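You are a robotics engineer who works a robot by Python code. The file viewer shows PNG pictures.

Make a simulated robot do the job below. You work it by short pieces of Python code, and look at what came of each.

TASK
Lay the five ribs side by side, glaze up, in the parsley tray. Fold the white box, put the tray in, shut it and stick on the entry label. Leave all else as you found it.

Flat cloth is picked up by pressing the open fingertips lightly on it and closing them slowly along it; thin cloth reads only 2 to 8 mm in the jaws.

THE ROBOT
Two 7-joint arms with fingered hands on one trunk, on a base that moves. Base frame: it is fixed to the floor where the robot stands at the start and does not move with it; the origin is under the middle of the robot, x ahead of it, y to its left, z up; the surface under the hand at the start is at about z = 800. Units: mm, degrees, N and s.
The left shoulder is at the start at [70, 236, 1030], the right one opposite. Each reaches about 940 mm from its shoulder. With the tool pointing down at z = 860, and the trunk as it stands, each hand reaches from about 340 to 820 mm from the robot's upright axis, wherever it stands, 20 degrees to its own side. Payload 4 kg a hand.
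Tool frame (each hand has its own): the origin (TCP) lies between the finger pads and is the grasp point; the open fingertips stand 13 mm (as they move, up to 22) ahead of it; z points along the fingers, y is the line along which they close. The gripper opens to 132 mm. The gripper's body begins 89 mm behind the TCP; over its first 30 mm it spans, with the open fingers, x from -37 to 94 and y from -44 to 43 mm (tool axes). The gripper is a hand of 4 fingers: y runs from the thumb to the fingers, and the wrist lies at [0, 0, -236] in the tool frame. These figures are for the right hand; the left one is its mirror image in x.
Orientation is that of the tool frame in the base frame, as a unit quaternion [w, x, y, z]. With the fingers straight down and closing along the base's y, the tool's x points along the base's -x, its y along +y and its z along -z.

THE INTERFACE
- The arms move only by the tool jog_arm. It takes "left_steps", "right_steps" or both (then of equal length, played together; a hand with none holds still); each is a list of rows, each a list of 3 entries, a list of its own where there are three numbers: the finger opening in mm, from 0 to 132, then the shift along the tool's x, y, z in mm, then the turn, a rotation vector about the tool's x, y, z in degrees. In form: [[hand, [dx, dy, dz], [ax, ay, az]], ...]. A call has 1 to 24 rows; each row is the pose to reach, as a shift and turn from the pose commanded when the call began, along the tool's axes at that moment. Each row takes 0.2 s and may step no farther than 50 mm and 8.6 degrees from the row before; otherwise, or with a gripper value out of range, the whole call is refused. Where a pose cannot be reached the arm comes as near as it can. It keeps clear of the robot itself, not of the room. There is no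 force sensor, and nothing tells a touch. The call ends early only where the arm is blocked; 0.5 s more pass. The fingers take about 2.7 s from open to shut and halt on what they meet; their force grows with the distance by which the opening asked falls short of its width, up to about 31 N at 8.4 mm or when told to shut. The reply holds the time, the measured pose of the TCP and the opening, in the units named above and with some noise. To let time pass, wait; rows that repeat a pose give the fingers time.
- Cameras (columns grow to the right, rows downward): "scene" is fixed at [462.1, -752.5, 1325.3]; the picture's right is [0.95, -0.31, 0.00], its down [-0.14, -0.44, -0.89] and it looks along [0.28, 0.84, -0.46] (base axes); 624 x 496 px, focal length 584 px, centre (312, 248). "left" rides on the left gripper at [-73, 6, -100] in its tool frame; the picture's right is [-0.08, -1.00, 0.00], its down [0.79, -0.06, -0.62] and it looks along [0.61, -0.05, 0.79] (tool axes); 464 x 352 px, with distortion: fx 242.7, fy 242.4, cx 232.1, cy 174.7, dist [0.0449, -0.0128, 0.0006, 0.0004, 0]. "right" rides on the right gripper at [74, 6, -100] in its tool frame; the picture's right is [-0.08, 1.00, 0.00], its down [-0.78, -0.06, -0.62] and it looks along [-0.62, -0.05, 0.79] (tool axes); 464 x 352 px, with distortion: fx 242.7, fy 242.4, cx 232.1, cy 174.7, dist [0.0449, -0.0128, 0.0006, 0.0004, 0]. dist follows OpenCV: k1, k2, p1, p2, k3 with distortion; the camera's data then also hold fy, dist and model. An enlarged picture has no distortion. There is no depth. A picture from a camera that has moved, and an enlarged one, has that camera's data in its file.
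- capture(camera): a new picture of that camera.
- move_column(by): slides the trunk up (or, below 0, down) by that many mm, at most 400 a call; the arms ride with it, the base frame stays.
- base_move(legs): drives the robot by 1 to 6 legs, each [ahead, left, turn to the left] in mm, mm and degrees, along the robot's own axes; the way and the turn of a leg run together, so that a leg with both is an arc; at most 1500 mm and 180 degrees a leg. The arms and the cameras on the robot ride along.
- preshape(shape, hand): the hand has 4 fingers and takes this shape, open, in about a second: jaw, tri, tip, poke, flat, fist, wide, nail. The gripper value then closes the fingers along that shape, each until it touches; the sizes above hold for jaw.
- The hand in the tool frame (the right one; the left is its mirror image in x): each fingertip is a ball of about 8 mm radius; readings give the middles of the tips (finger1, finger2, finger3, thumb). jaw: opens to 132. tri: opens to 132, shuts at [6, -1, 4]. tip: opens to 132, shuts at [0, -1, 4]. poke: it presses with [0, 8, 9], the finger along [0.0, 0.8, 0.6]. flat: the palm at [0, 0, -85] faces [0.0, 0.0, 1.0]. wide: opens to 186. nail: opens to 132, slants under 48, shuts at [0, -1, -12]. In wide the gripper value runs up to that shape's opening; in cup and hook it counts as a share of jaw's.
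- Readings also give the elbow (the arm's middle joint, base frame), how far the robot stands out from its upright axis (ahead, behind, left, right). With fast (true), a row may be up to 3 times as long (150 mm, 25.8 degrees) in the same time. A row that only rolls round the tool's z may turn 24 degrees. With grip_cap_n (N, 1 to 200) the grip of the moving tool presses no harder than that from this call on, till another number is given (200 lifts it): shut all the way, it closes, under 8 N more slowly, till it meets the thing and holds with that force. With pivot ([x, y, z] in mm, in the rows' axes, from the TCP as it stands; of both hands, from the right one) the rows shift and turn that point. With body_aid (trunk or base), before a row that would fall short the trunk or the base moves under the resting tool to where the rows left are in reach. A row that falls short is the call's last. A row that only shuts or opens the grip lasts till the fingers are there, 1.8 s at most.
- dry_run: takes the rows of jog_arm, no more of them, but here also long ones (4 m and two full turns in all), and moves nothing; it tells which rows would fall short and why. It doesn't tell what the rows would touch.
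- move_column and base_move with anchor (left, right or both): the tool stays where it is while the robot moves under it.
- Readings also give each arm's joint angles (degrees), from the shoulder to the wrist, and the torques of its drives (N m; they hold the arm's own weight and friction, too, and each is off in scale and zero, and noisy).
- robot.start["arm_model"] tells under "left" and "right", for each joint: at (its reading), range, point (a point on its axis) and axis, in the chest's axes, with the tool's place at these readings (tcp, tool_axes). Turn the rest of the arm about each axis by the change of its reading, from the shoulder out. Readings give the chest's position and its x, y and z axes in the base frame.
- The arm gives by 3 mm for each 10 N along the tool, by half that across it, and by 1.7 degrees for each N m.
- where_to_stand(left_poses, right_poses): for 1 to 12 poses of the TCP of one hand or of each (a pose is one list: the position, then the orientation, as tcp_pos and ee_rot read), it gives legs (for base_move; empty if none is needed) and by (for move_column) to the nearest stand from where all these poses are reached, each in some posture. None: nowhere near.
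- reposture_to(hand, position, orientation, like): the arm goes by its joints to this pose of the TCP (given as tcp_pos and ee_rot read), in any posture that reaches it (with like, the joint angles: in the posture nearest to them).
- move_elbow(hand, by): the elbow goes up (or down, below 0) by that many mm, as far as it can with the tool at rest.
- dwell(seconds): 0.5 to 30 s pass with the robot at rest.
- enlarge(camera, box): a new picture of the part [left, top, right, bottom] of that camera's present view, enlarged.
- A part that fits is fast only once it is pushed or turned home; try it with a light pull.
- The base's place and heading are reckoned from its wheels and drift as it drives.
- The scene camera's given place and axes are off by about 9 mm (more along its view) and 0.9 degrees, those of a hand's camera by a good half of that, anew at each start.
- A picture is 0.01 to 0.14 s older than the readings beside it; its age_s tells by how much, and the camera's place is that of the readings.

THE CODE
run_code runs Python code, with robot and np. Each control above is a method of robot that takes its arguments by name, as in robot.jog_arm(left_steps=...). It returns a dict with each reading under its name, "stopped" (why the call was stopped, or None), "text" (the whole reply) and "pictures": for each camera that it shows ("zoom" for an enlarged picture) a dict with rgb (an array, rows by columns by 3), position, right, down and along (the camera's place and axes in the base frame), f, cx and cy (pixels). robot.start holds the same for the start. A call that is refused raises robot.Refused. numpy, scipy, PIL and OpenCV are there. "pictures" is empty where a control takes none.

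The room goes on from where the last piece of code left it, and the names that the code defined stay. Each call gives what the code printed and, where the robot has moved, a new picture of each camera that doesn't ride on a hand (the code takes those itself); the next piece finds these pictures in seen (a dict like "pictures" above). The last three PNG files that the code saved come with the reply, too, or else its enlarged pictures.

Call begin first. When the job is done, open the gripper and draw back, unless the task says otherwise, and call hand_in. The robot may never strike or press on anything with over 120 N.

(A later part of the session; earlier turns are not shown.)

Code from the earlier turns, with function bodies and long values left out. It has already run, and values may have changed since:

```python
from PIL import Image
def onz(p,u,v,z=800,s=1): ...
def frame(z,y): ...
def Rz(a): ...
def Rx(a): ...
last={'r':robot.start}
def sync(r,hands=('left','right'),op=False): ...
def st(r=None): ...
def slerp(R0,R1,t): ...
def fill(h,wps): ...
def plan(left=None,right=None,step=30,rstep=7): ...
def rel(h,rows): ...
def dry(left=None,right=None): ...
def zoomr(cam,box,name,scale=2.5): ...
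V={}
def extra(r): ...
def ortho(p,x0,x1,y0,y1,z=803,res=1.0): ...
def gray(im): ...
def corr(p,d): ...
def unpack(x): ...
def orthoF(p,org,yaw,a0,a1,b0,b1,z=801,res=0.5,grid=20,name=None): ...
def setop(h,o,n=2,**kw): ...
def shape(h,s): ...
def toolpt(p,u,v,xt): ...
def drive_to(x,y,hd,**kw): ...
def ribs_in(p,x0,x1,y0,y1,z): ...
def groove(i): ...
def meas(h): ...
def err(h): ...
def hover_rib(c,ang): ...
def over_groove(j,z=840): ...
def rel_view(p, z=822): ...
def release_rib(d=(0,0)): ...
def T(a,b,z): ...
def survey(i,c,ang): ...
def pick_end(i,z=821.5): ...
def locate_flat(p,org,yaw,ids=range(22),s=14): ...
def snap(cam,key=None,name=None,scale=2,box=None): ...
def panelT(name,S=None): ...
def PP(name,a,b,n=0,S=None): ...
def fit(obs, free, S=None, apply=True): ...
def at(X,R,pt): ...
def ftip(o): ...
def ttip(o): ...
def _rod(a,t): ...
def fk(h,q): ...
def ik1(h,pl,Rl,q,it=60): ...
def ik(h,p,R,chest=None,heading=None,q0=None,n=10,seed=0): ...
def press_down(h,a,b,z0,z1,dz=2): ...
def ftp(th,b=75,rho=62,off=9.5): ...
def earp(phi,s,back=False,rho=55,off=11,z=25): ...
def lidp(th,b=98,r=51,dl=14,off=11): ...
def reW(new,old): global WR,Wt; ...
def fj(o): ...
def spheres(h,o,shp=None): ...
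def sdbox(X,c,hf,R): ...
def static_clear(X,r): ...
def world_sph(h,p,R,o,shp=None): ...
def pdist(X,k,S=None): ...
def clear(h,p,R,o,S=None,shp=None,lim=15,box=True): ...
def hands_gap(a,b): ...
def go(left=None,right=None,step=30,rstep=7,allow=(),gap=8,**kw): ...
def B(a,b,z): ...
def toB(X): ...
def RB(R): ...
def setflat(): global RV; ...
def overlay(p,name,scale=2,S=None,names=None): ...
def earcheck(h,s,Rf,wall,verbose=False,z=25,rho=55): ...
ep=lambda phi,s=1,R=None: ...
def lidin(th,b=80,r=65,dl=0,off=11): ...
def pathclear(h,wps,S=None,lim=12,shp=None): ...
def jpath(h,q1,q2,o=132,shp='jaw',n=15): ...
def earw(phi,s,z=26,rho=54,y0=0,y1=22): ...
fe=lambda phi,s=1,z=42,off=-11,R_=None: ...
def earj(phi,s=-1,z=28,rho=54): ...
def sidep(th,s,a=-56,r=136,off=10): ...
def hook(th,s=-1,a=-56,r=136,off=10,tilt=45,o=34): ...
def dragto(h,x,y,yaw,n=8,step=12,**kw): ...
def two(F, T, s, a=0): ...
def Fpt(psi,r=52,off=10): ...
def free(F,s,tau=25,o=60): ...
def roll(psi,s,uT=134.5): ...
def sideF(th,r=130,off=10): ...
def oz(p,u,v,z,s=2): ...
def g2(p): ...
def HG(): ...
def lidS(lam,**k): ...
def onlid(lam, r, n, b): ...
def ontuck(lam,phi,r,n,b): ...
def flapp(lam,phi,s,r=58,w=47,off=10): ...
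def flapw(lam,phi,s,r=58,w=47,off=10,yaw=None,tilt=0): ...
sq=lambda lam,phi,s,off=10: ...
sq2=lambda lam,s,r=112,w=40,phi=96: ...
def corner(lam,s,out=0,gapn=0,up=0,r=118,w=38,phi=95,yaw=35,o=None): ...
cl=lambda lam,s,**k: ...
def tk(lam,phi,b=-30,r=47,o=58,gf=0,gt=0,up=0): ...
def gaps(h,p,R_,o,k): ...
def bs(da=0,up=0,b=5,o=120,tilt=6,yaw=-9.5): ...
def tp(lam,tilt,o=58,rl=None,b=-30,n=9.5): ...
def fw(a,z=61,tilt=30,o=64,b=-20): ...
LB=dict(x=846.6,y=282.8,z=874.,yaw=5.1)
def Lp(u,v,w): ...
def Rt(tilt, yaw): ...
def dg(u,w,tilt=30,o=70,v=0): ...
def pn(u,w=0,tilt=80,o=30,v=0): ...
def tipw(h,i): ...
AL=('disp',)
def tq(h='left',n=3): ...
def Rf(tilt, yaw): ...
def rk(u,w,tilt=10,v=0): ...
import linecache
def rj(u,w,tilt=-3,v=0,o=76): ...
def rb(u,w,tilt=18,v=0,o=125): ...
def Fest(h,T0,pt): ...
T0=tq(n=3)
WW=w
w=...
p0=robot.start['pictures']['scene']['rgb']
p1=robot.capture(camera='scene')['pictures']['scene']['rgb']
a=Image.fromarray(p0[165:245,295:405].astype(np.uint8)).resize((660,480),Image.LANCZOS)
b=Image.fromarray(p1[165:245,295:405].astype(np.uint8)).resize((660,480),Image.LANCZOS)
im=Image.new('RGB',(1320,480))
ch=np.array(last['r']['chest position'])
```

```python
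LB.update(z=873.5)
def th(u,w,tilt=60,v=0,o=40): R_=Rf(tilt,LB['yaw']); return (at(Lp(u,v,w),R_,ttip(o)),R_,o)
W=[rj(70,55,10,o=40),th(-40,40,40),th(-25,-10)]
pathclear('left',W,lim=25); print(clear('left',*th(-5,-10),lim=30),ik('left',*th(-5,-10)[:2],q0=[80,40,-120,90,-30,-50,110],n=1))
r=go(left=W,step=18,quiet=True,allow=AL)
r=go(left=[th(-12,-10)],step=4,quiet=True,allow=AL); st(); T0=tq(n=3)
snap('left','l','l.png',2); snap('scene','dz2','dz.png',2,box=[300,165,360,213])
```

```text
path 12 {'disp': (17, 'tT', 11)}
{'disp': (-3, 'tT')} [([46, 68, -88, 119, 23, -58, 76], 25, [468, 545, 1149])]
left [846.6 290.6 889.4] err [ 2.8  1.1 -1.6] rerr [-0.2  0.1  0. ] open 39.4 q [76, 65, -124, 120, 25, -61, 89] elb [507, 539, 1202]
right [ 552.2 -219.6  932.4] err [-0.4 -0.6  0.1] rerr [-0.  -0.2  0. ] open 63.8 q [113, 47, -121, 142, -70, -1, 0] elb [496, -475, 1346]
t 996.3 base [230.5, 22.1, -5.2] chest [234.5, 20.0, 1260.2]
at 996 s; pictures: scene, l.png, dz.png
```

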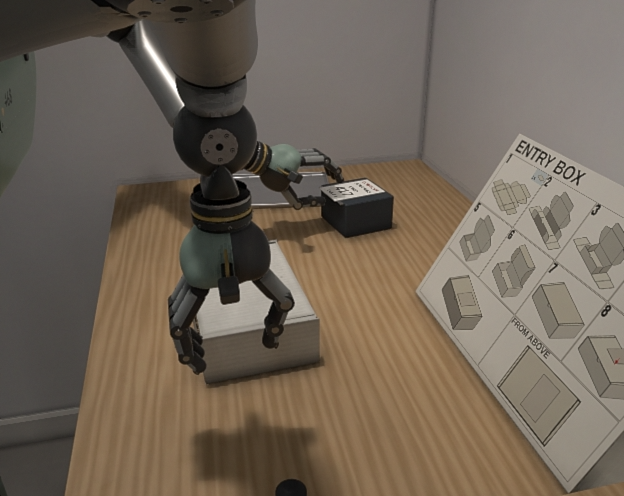

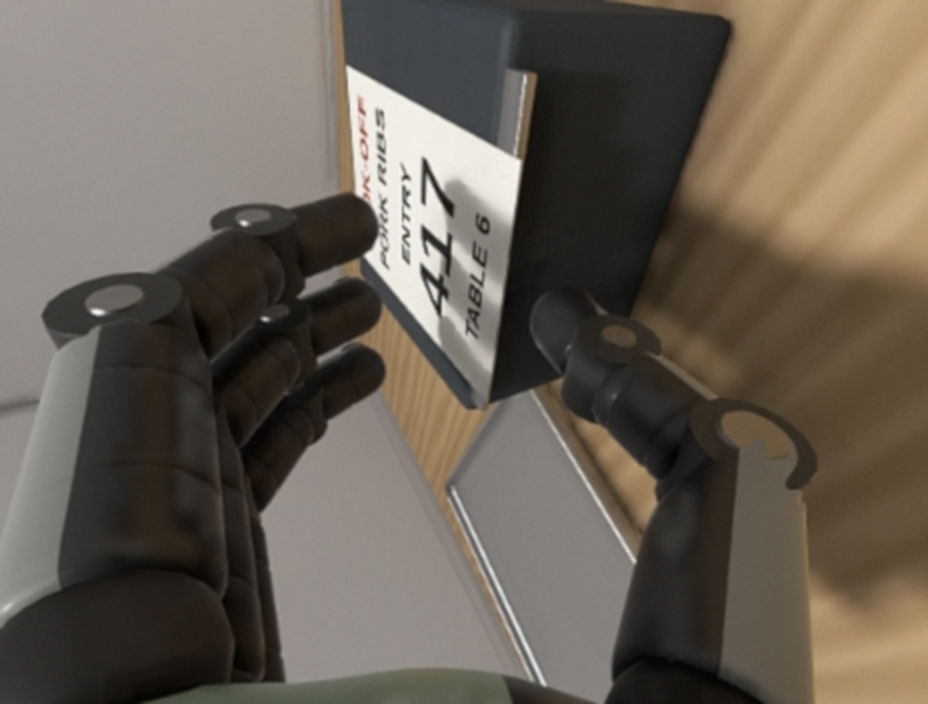

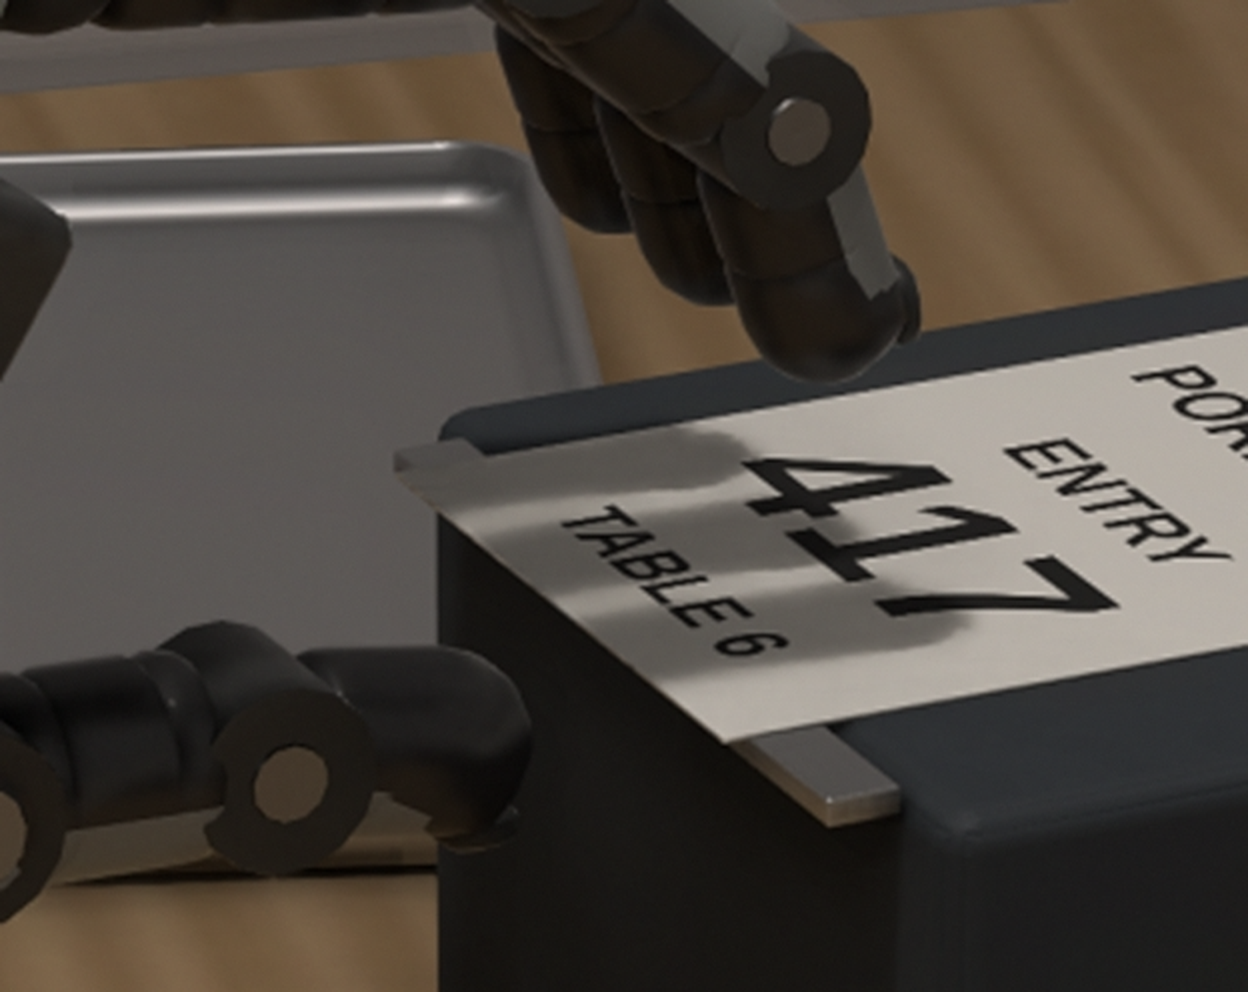

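```python
def toL(X): return Rz(-LB['yaw']).apply(np.array(X)-[LB['x'],LB['y'],LB['z']])
for u in (-6,-3,-1,1):
    r=go(left=[th(u,-10)],step=2,quiet=True,allow=AL); F=Fest('left',T0,tipw('left',3)); print(u,F,np.round(toL(tipw('left',3)),1))
    if F[0]<-2.5: break
UU=u
snap('scene','dz2','dz0.png',2,box=[300,165,360,213])
for w in (-8.5,-7,-5.5,-4):
    r=go(left=[th(UU,w)],step=2,quiet=True,allow=AL); F=Fest('left',T0,tipw('left',3)); print(w,F,np.round(toL(tipw('left',3)),1))
    if F[2]<-3.5: break
snap('left','lz','lz.png',2,box=[200,70,340,210]); snap('scene','dz2','dz.png',2,box=[300,165,360,213])
```

```text
-6 [ 0.8 -0.1 -0.7] [ -4.1   1.2 -13.9]
-3 [-0.4 -0.1  0.3] [ -1.6   0.6 -12.8]
-1 [-0.5 -0.5  0.1] [  0.8   0.3 -12.4]
1 [-0.6  0.  -0.3] [  1.4   0.2 -13.5]
-8.5 [ 1.1 -0.4 -1.4] [  2.5  -0.4 -11. ]
-7 [ 0.3 -0.3 -2.2] [  1.5  -0.1 -11. ]
-5.5 [ 1.4 -0.1 -3.8] [ 2.1 -0.7 -8.9]
at 1001 s; pictures: scene, dz0.png, lz.png, dz.png
```

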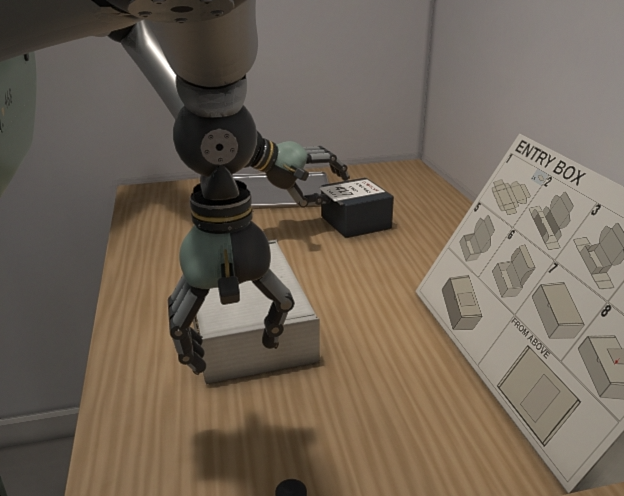

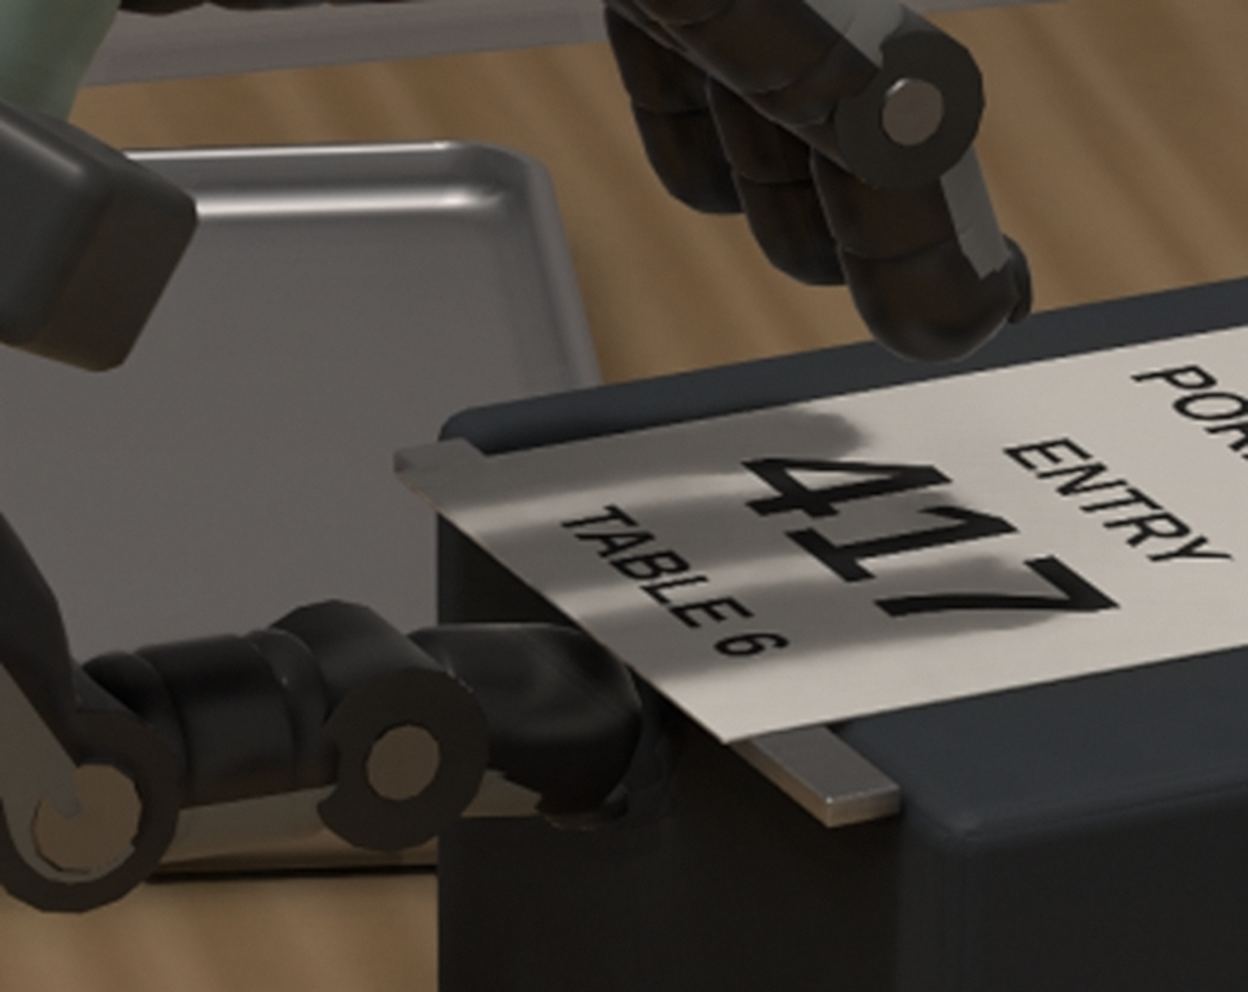

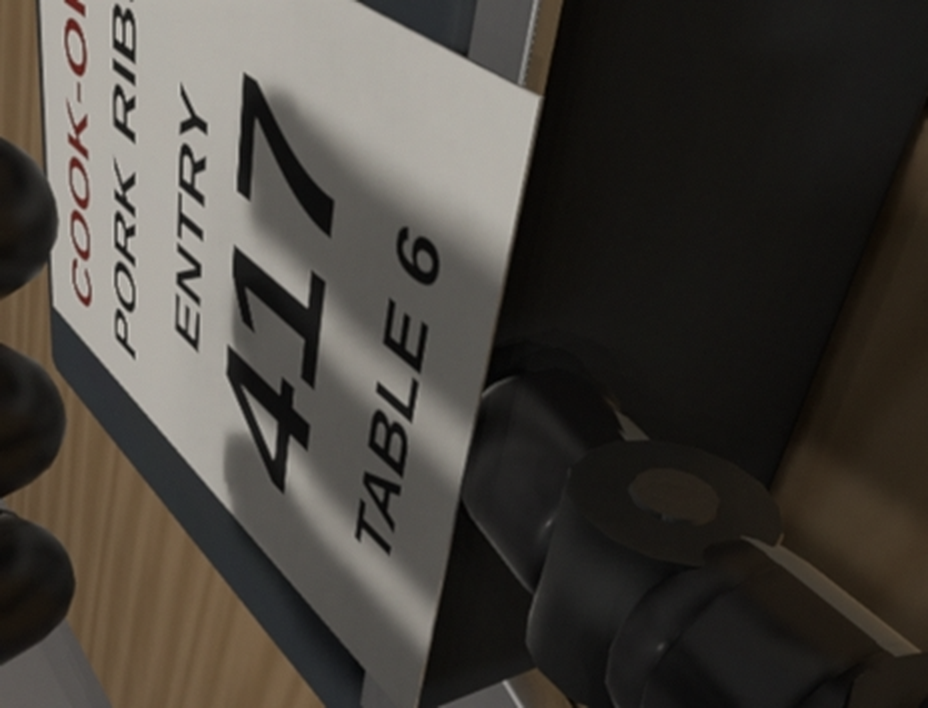

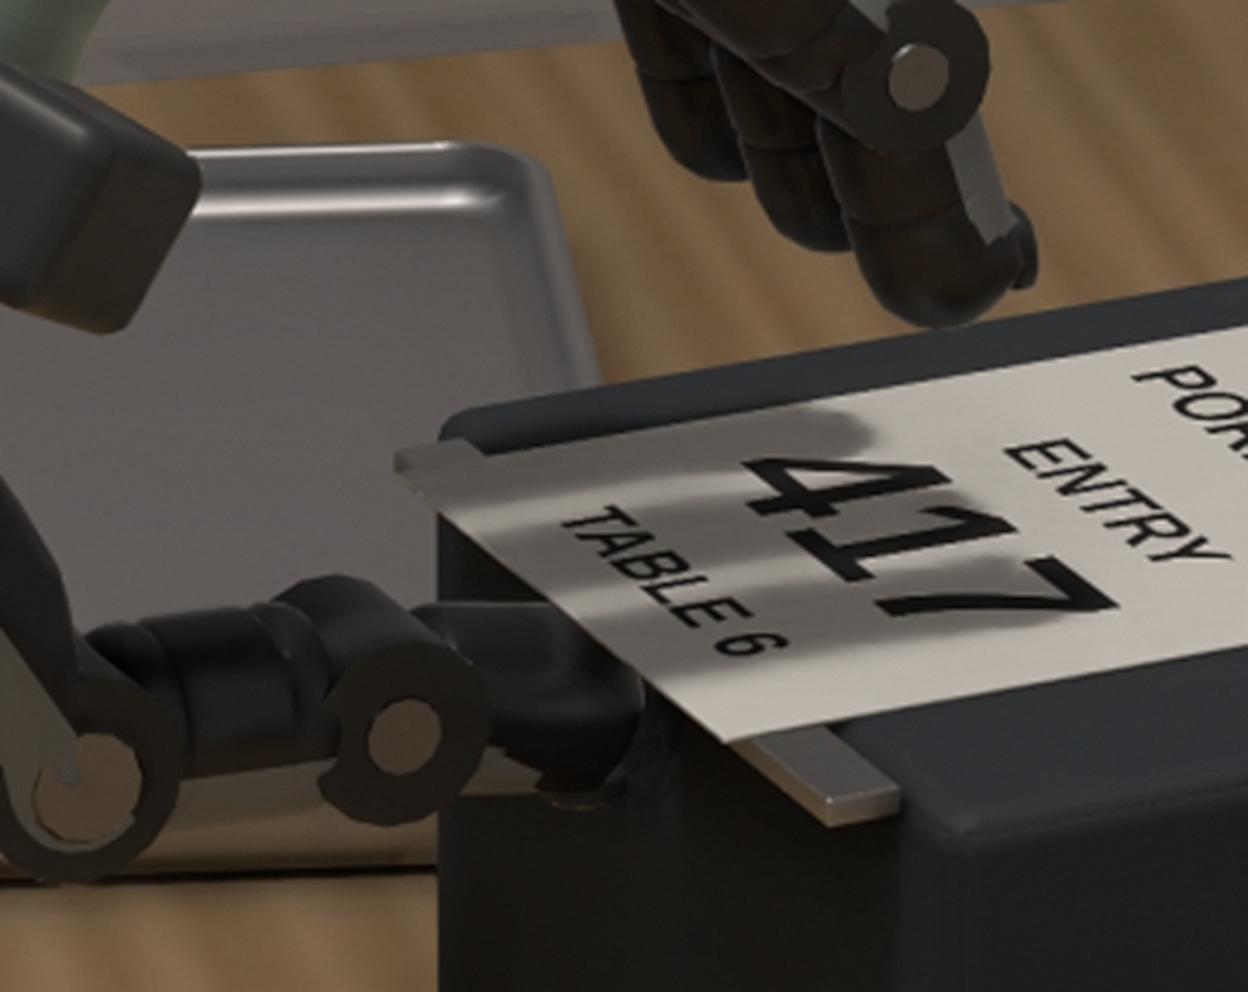

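```python
for w in (-4,-2.5):
    r=go(left=[th(UU,w)],step=2,quiet=True,allow=AL); F=Fest('left',T0,tipw('left',3)); print(w,F,np.round(toL(tipw('left',3)),1),last['r']['left_fingertips'][3])
snap('left','lz','lz.png',2,box=[200,70,340,210]); snap('scene','dz2','dz.png',2,box=[300,165,360,213])
```

```text
-4 [ 1.6 -0.2 -5.3] [ 1.9  0.5 -9.1] [-0.3, -30.7, 3.7]
-2.5 [-1.2 -0.2 -6.6] [ 2.4 -0.7 -8.3] [-0.1, -31.7, 4.3]
at 1003 s; pictures: scene, lz.png, dz.png
```

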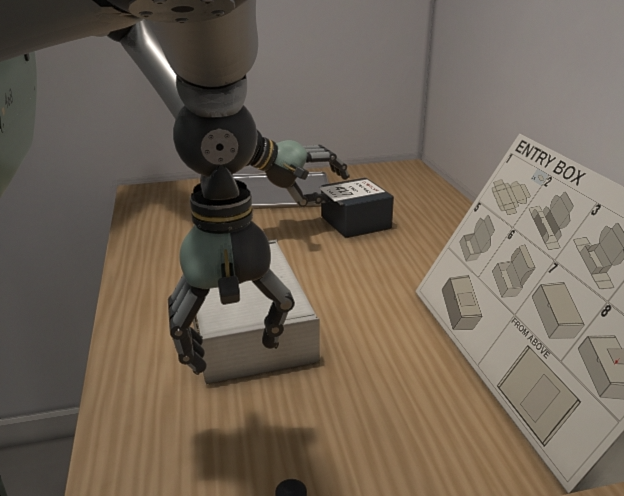

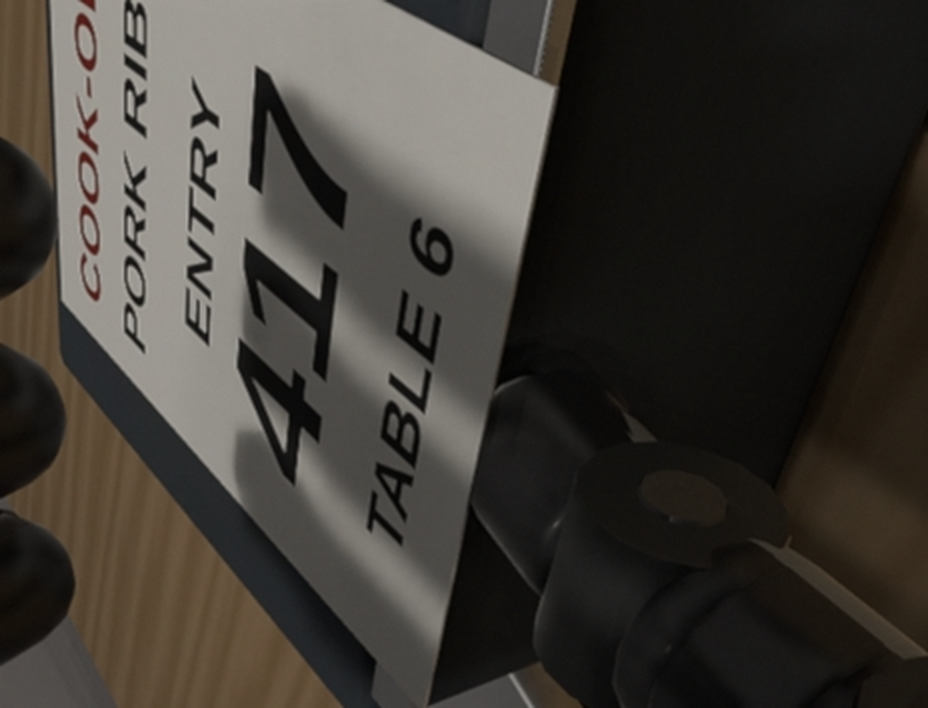

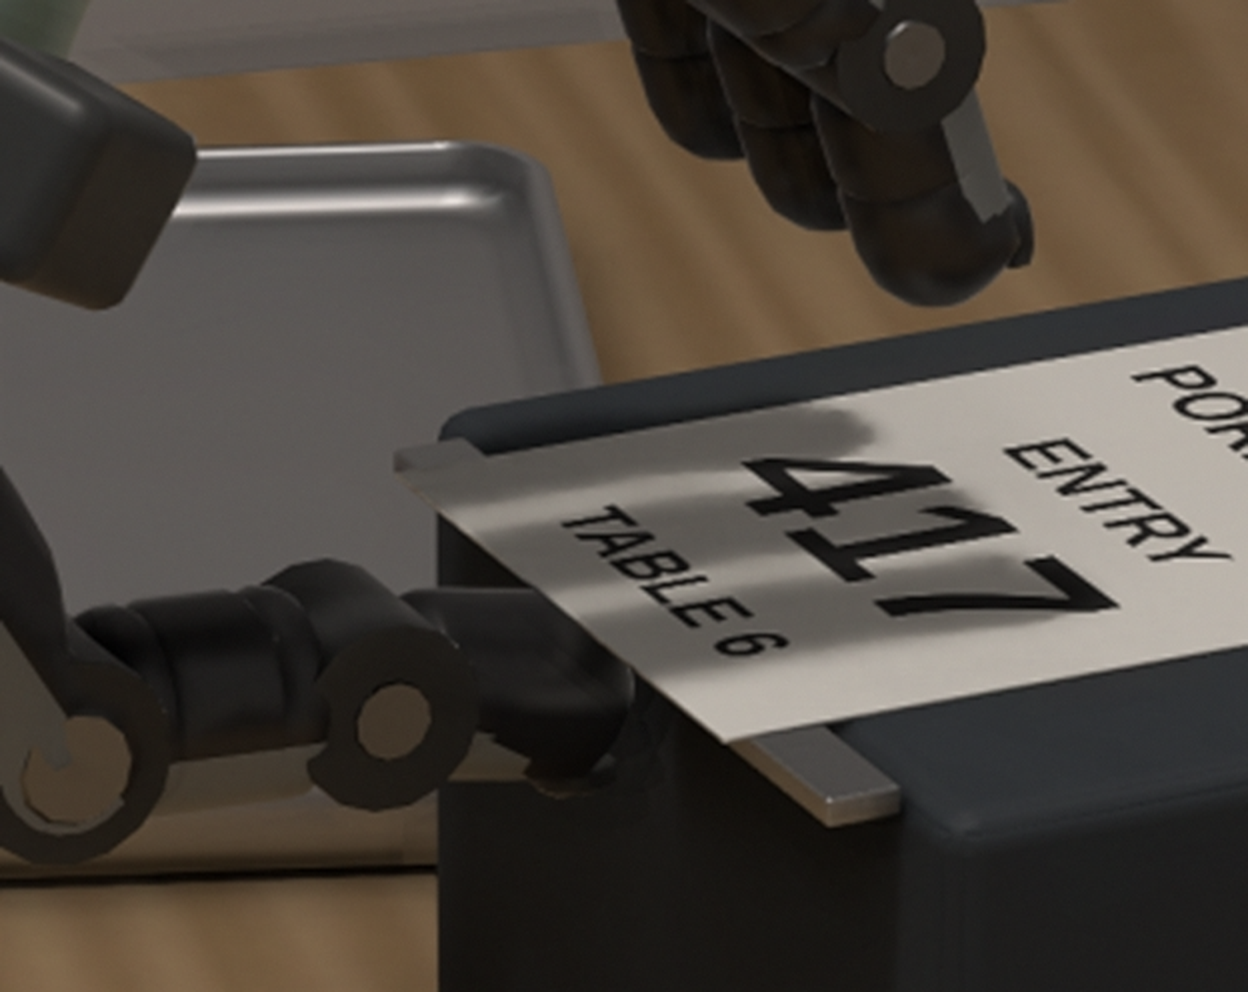

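```python
r=go(left=[th(UU,-8),th(-8,-11)],step=3,quiet=True,allow=AL)
r=go(left=[th(-8,-11,v=-51),th(-1,-11,v=-51)],step=6,quiet=True,allow=AL); T0=tq(n=3)
for w in (-8.5,-7,-5.5,-4,-2.5,-1):
    r=go(left=[th(-1,w,v=-51)],step=2,quiet=True,allow=AL); F=Fest('left',T0,tipw('left',3)); print(w,F,np.round(toL(tipw('left',3)),1),last['r']['left_fingertips'][3])
    if F[2]<-6: break
snap('left','lz','lz.png',2,box=[200,70,340,210]); snap('scene','dz2','dz.png',2,box=[310,175,370,223])
```

```text
-8.5 [-1.2 -0.2  0.8] [  0.5 -51.1  -9.2] [0.3, -28.8, 3.9]
-7 [-1.3 -0.3 -0.3] [ -1.  -50.8  -9.5] [0.0, -30.0, 3.7]
-5.5 [-1.1 -0.5 -0.2] [ -0.5 -50.5  -8.2] [0.0, -30.0, 3.7]
-4 [-0.6 -0.7 -1.8] [ -0.8 -51.6  -6.6] [-0.1, -30.5, 2.9]
-2.5 [-1.6 -0.5 -3.6] [ -1.7 -52.5  -6.2] [-0.9, -31.3, 3.6]
-1 [-3.4 -1.1 -3.3] [ -3.5 -51.6  -5.2] [-0.9, -31.3, 3.6]
at 1011 s; pictures: scene, lz.png, dz.png
```

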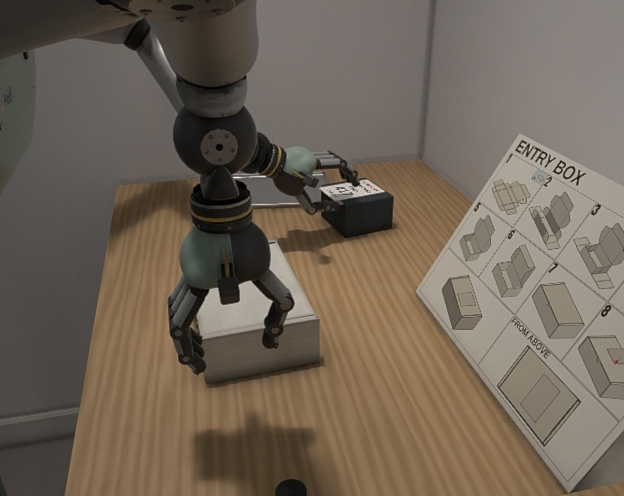

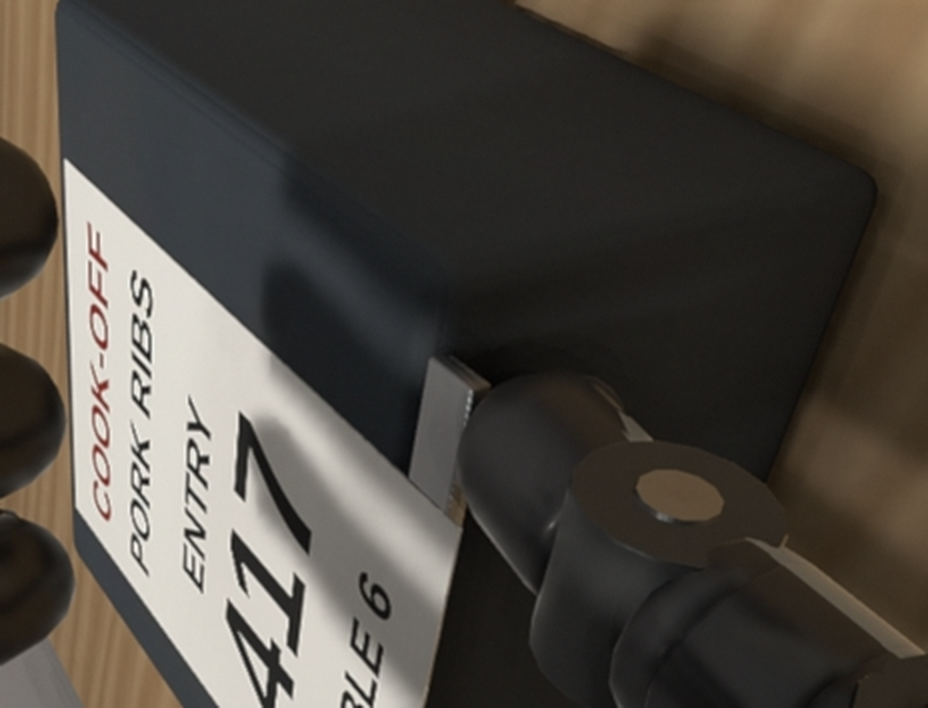

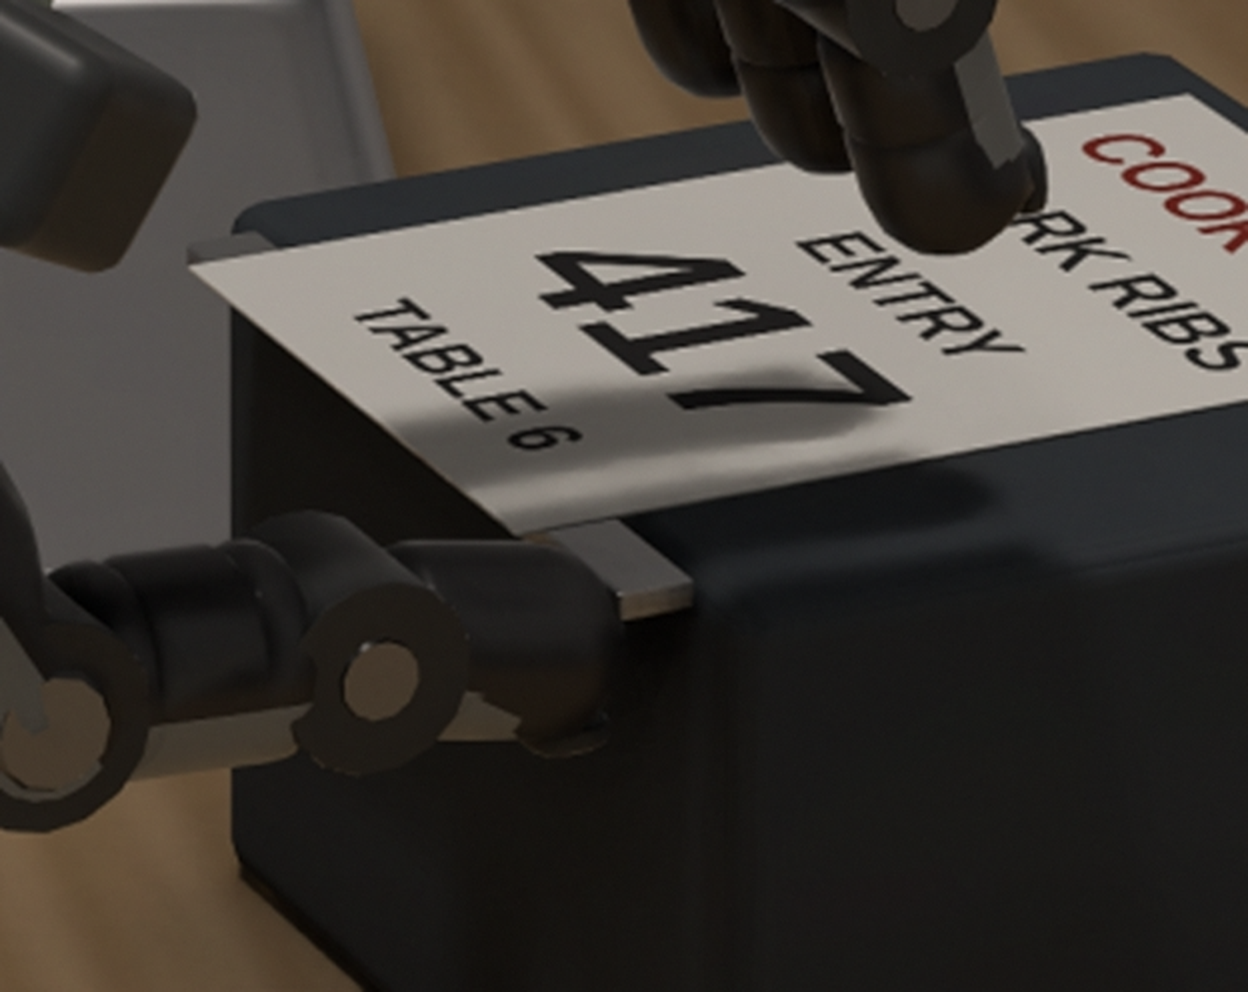

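```python
r=go(left=[th(-6,-6,v=-51),th(-8,-9,v=-45),th(-8,-9,v=0),th(-3,-8)],step=7,quiet=True,allow=AL); T0=tq(n=3)
for u,w in ((-3,-6),(-3.3,-4),(-4,-2),(-4.5,0),(-4.5,2)):
    r=go(left=[th(u,w)],step=2,quiet=True,allow=AL); F=Fest('left',T0,tipw('left',3)); print(w,F,np.round(toL(tipw('left',3)),1),last['r']['left_fingertips'][3])
    if w==-2: snap('scene','dz2','dz0.png',2,box=[305,170,385,234])
    if F[2]<-6: break
snap('left','lz','lz.png',2,box=[200,70,340,210]); snap('scene','dz2','dz.png',2,box=[305,170,385,234])
```

```text
-6 [-0.5 -0.4 -0.1] [-2.2  0.4 -8.3] [-0.3, -29.9, 3.6]
-4 [ 0.2 -0.5 -1.5] [-4.2 -1.2 -6.5] [-0.3, -29.9, 3.6]
-2 [ 0.  -0.1 -1. ] [-3.7  0.2 -4.3] [-0.3, -29.9, 3.6]
0 [-0.3 -0.1 -0.8] [-4.7  0.9 -2. ] [-0.3, -29.9, 3.6]
2 [-1.1 -0.1  0.1] [-4.8  0.1 -0.2] [-0.3, -29.9, 3.6]
at 1017 s; pictures: scene, dz0.png, lz.png, dz.png
```

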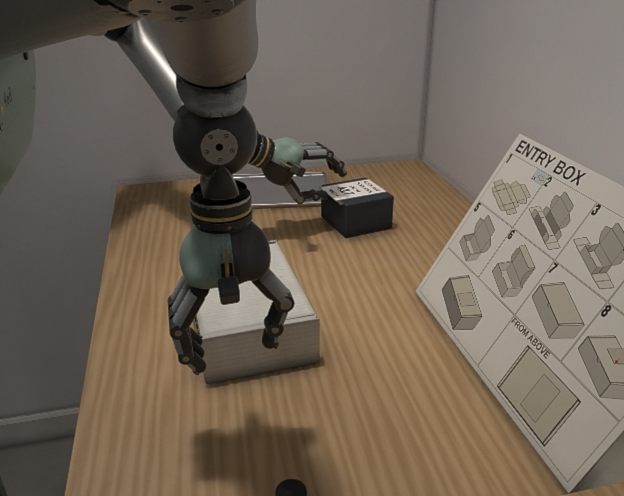

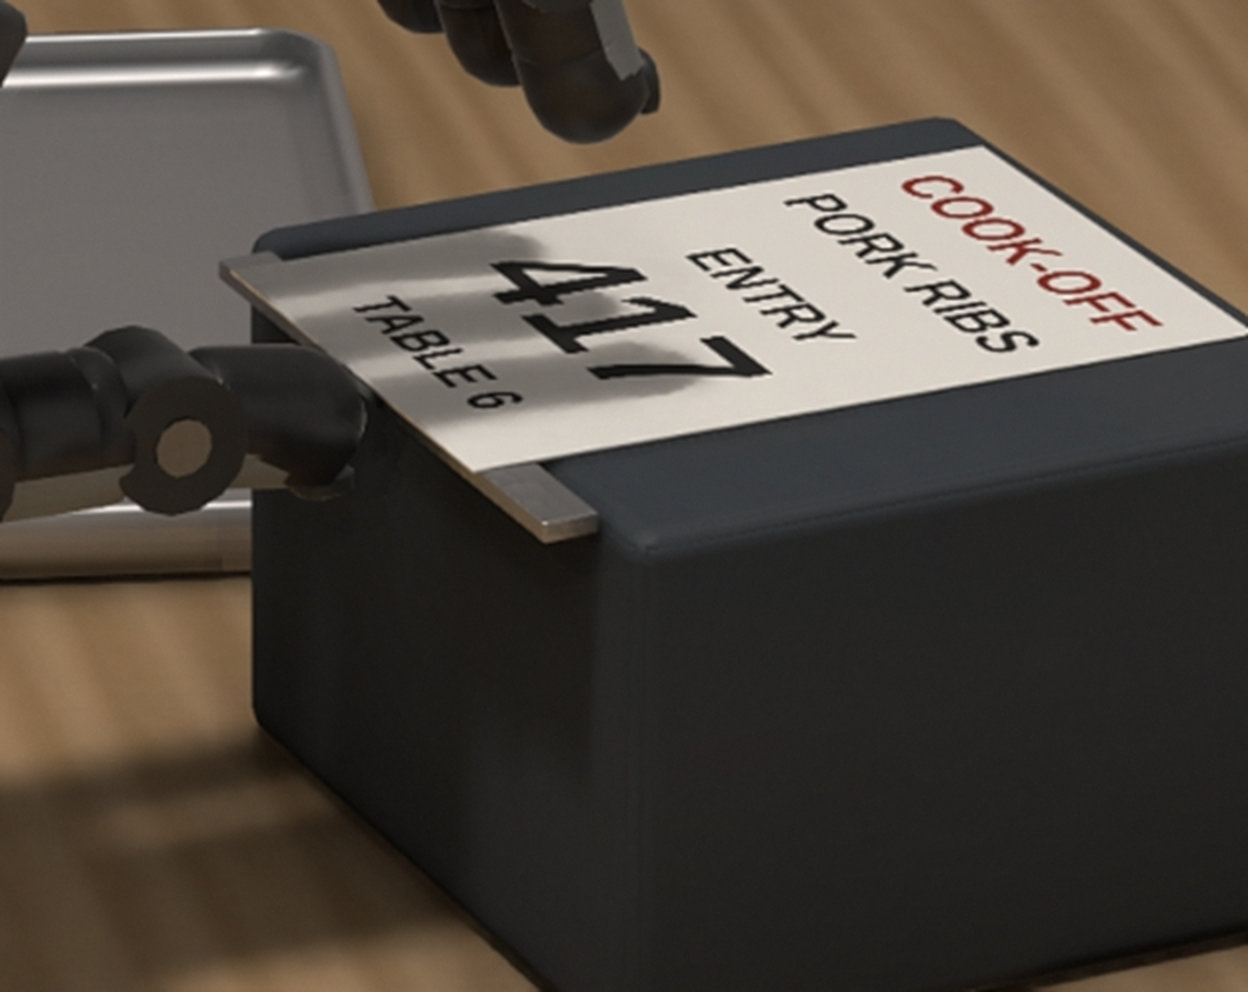

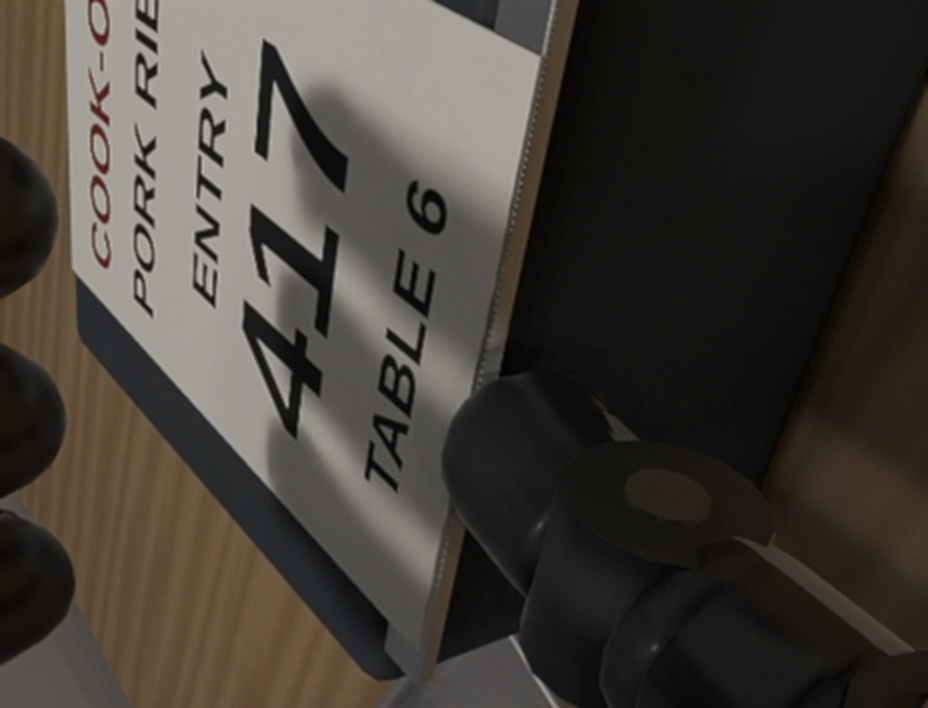

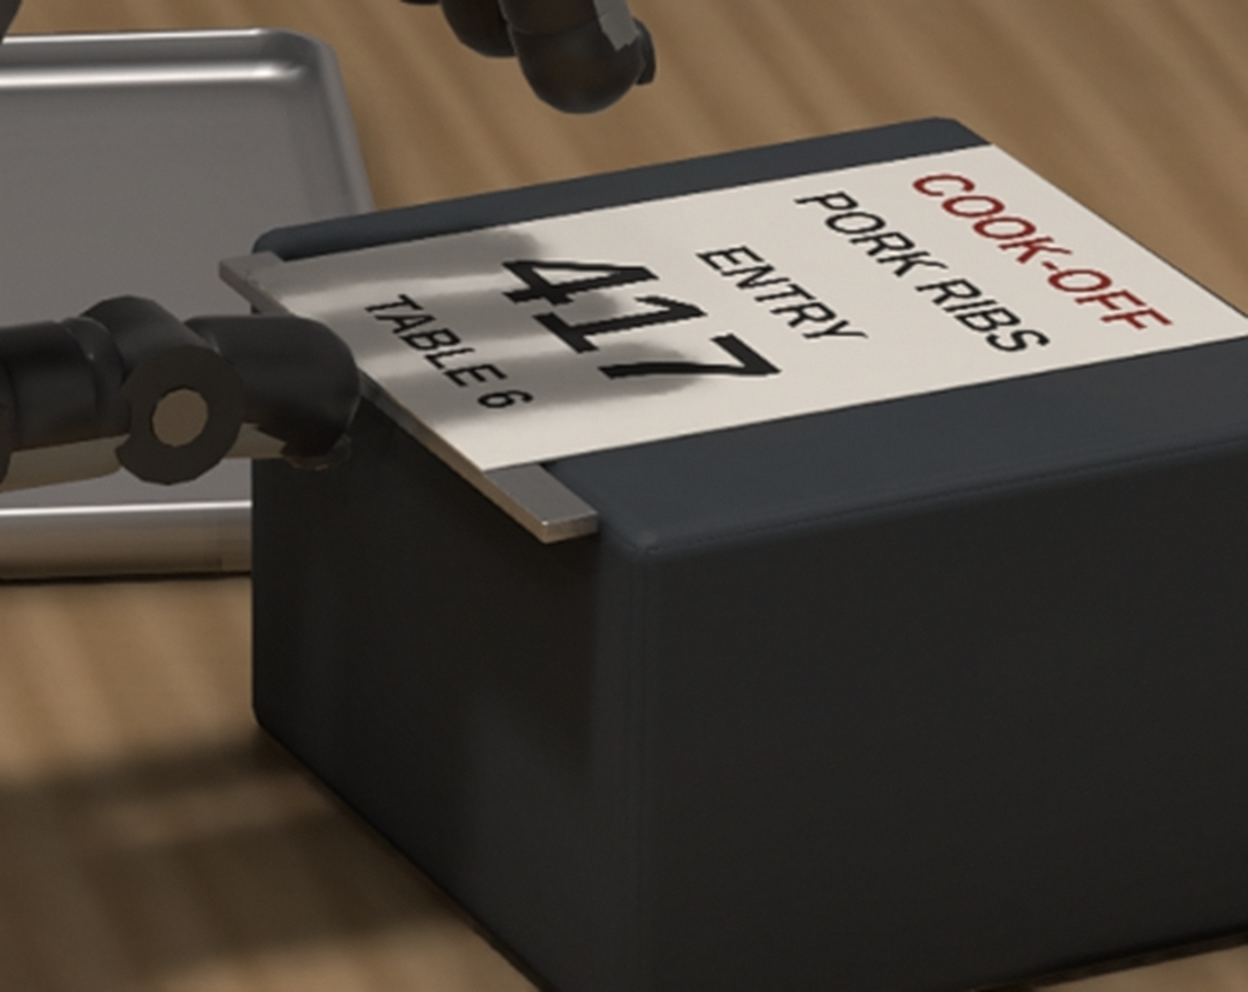

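```python
r=go(left=[th(-15,2),th(-35,45,40)],step=10,quiet=True,allow=AL)
def rs(v,w,u=60,tilt=8,o=20):
    t=np.radians(tilt); R_=Rz(LB['yaw'])*frame(np.array([0,np.sin(t),-np.cos(t)]),np.array([0,-np.cos(t),-np.sin(t)]))
    return (at(Lp(u,v,10.5+w),R_,ftip(o)),R_,o)
print(ik('left',*rs(-48,0)[:2],q0=[99,27,-126,53,-71,27,50],n=1),clear('left',*rs(-48,0),lim=12))
W=[rj(40,70,10,o=30),rs(-48,50)]
pathclear('left',W,lim=25)
r=go(left=W,step=20,quiet=True,allow=AL); st()
snap('left','l','l.png',2); snap('scene','dz2','dz.png',2,box=[305,160,405,240])
```

```text
[([99, 22, -127, 60, -71, 19, 48], 13, [660, 326, 1295])] {'disp': (1, 'fT')}
path 19 {}
left [908.4 263.1 939.9] err [ 1.4 -0.6 -1.2] rerr [-0.3  0.1 -0. ] open 20.3 q [106, 23, -130, 64, -72, 23, 49] elb [652, 330, 1331]
right [ 552.2 -219.8  932. ] err [-0.4 -0.8 -0.3] rerr [0. 0. 0.] open 63.8 q [113, 47, -121, 142, -70, -1, 0] elb [497, -478, 1346]
t 1022.5 base [230.5, 22.1, -5.2] chest [235.6, 20.2, 1259.1]
at 1023 s; pictures: scene, l.png, dz.png
```

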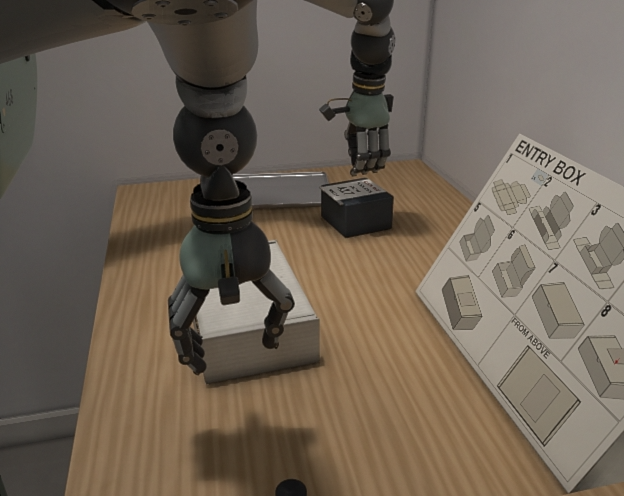

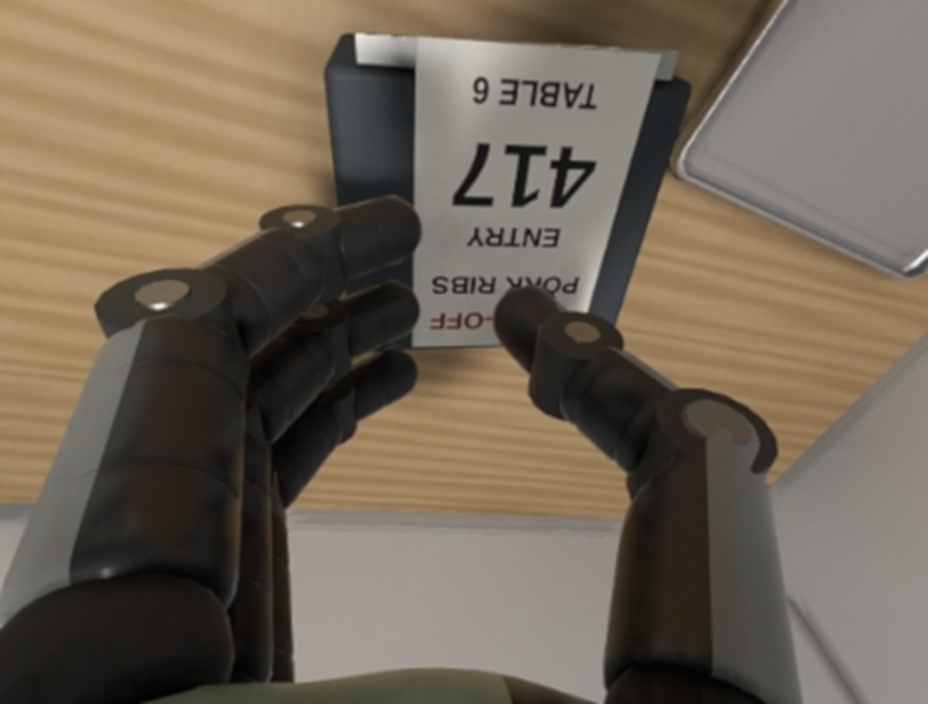

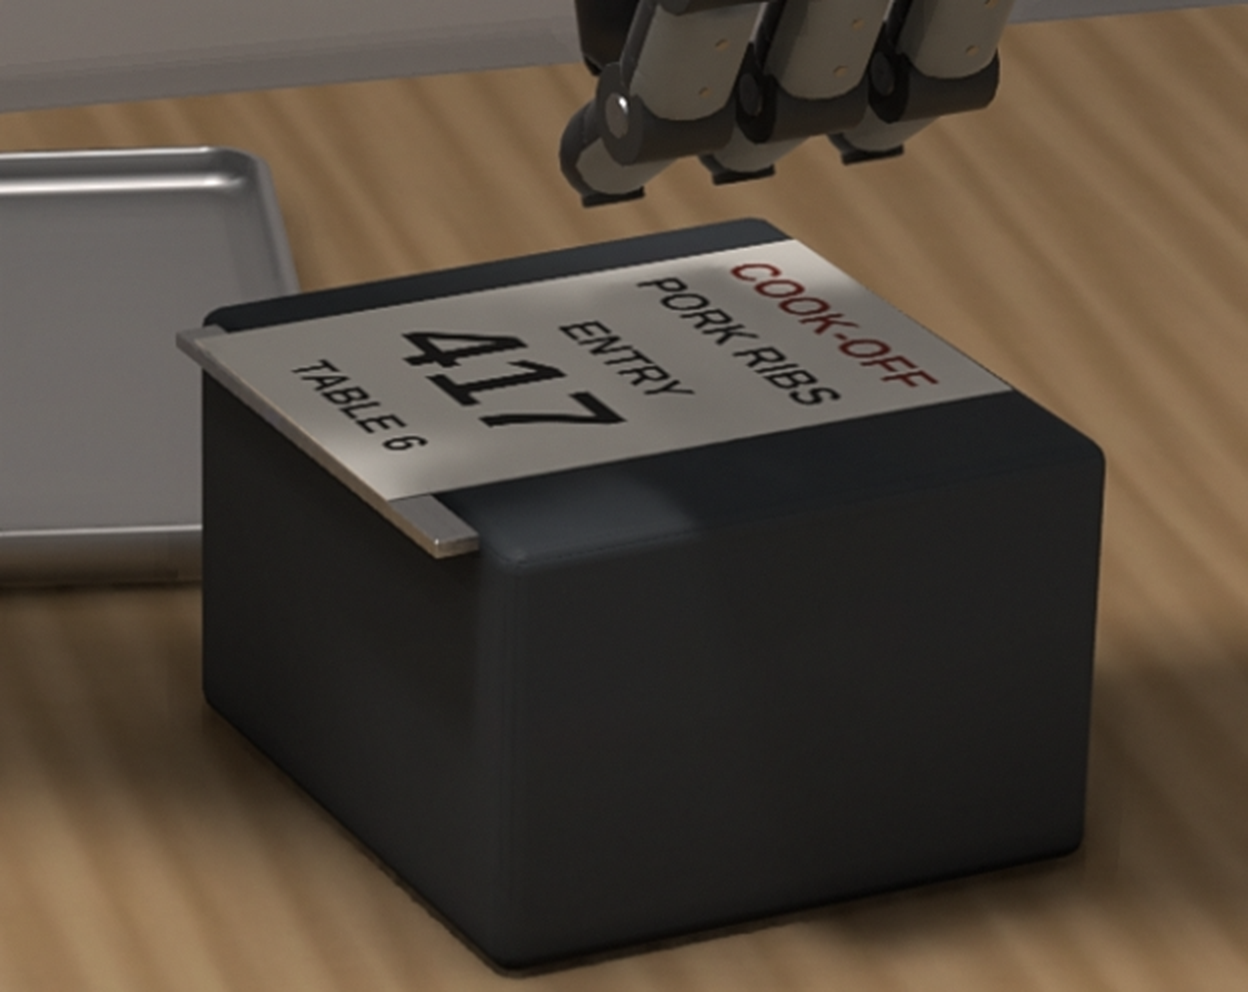

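```python
for uv in ((416,37),(413,346),(662,51),(325,70),(690,85)): print(np.round(toL(onz(V['l'],*uv,873.5,2)),1))
r=go(left=[rs(-48,8)],step=12,quiet=True,allow=AL); r=go(left=[rs(-48,4)],step=2,quiet=True,allow=AL); T0=tq(n=3)
for w in (2,0.5,-1,-2.5,-4):
    r=go(left=[rs(-48,w)],step=2,quiet=True,allow=AL); F=Fest('left',T0,tipw('left',1)); print(w,F,np.round(toL(np.mean([tipw('left',i) for i in range(3)],0)),1))
    if F[2]>2.5: break
WW=w
snap('left','lz','lz.png',2,box=[130,20,330,220]); snap('scene','dz2','dz.png',2,box=[325,165,395,221])
```

```text
[  4.7 -37.    0. ]
[119.4 -38.2   0. ]
[ 4.8 39.9  0. ]
[ 14.4 -64.    0. ]
[13.8 52.8  0. ]
2 [ 0.2  0.  -1.3] [ 61.1 -48.7  11.5]
0.5 [ 0.7 -0.4  2.8] [ 61.1 -49.   11.3]
at 1026 s; pictures: scene, lz.png, dz.png
```

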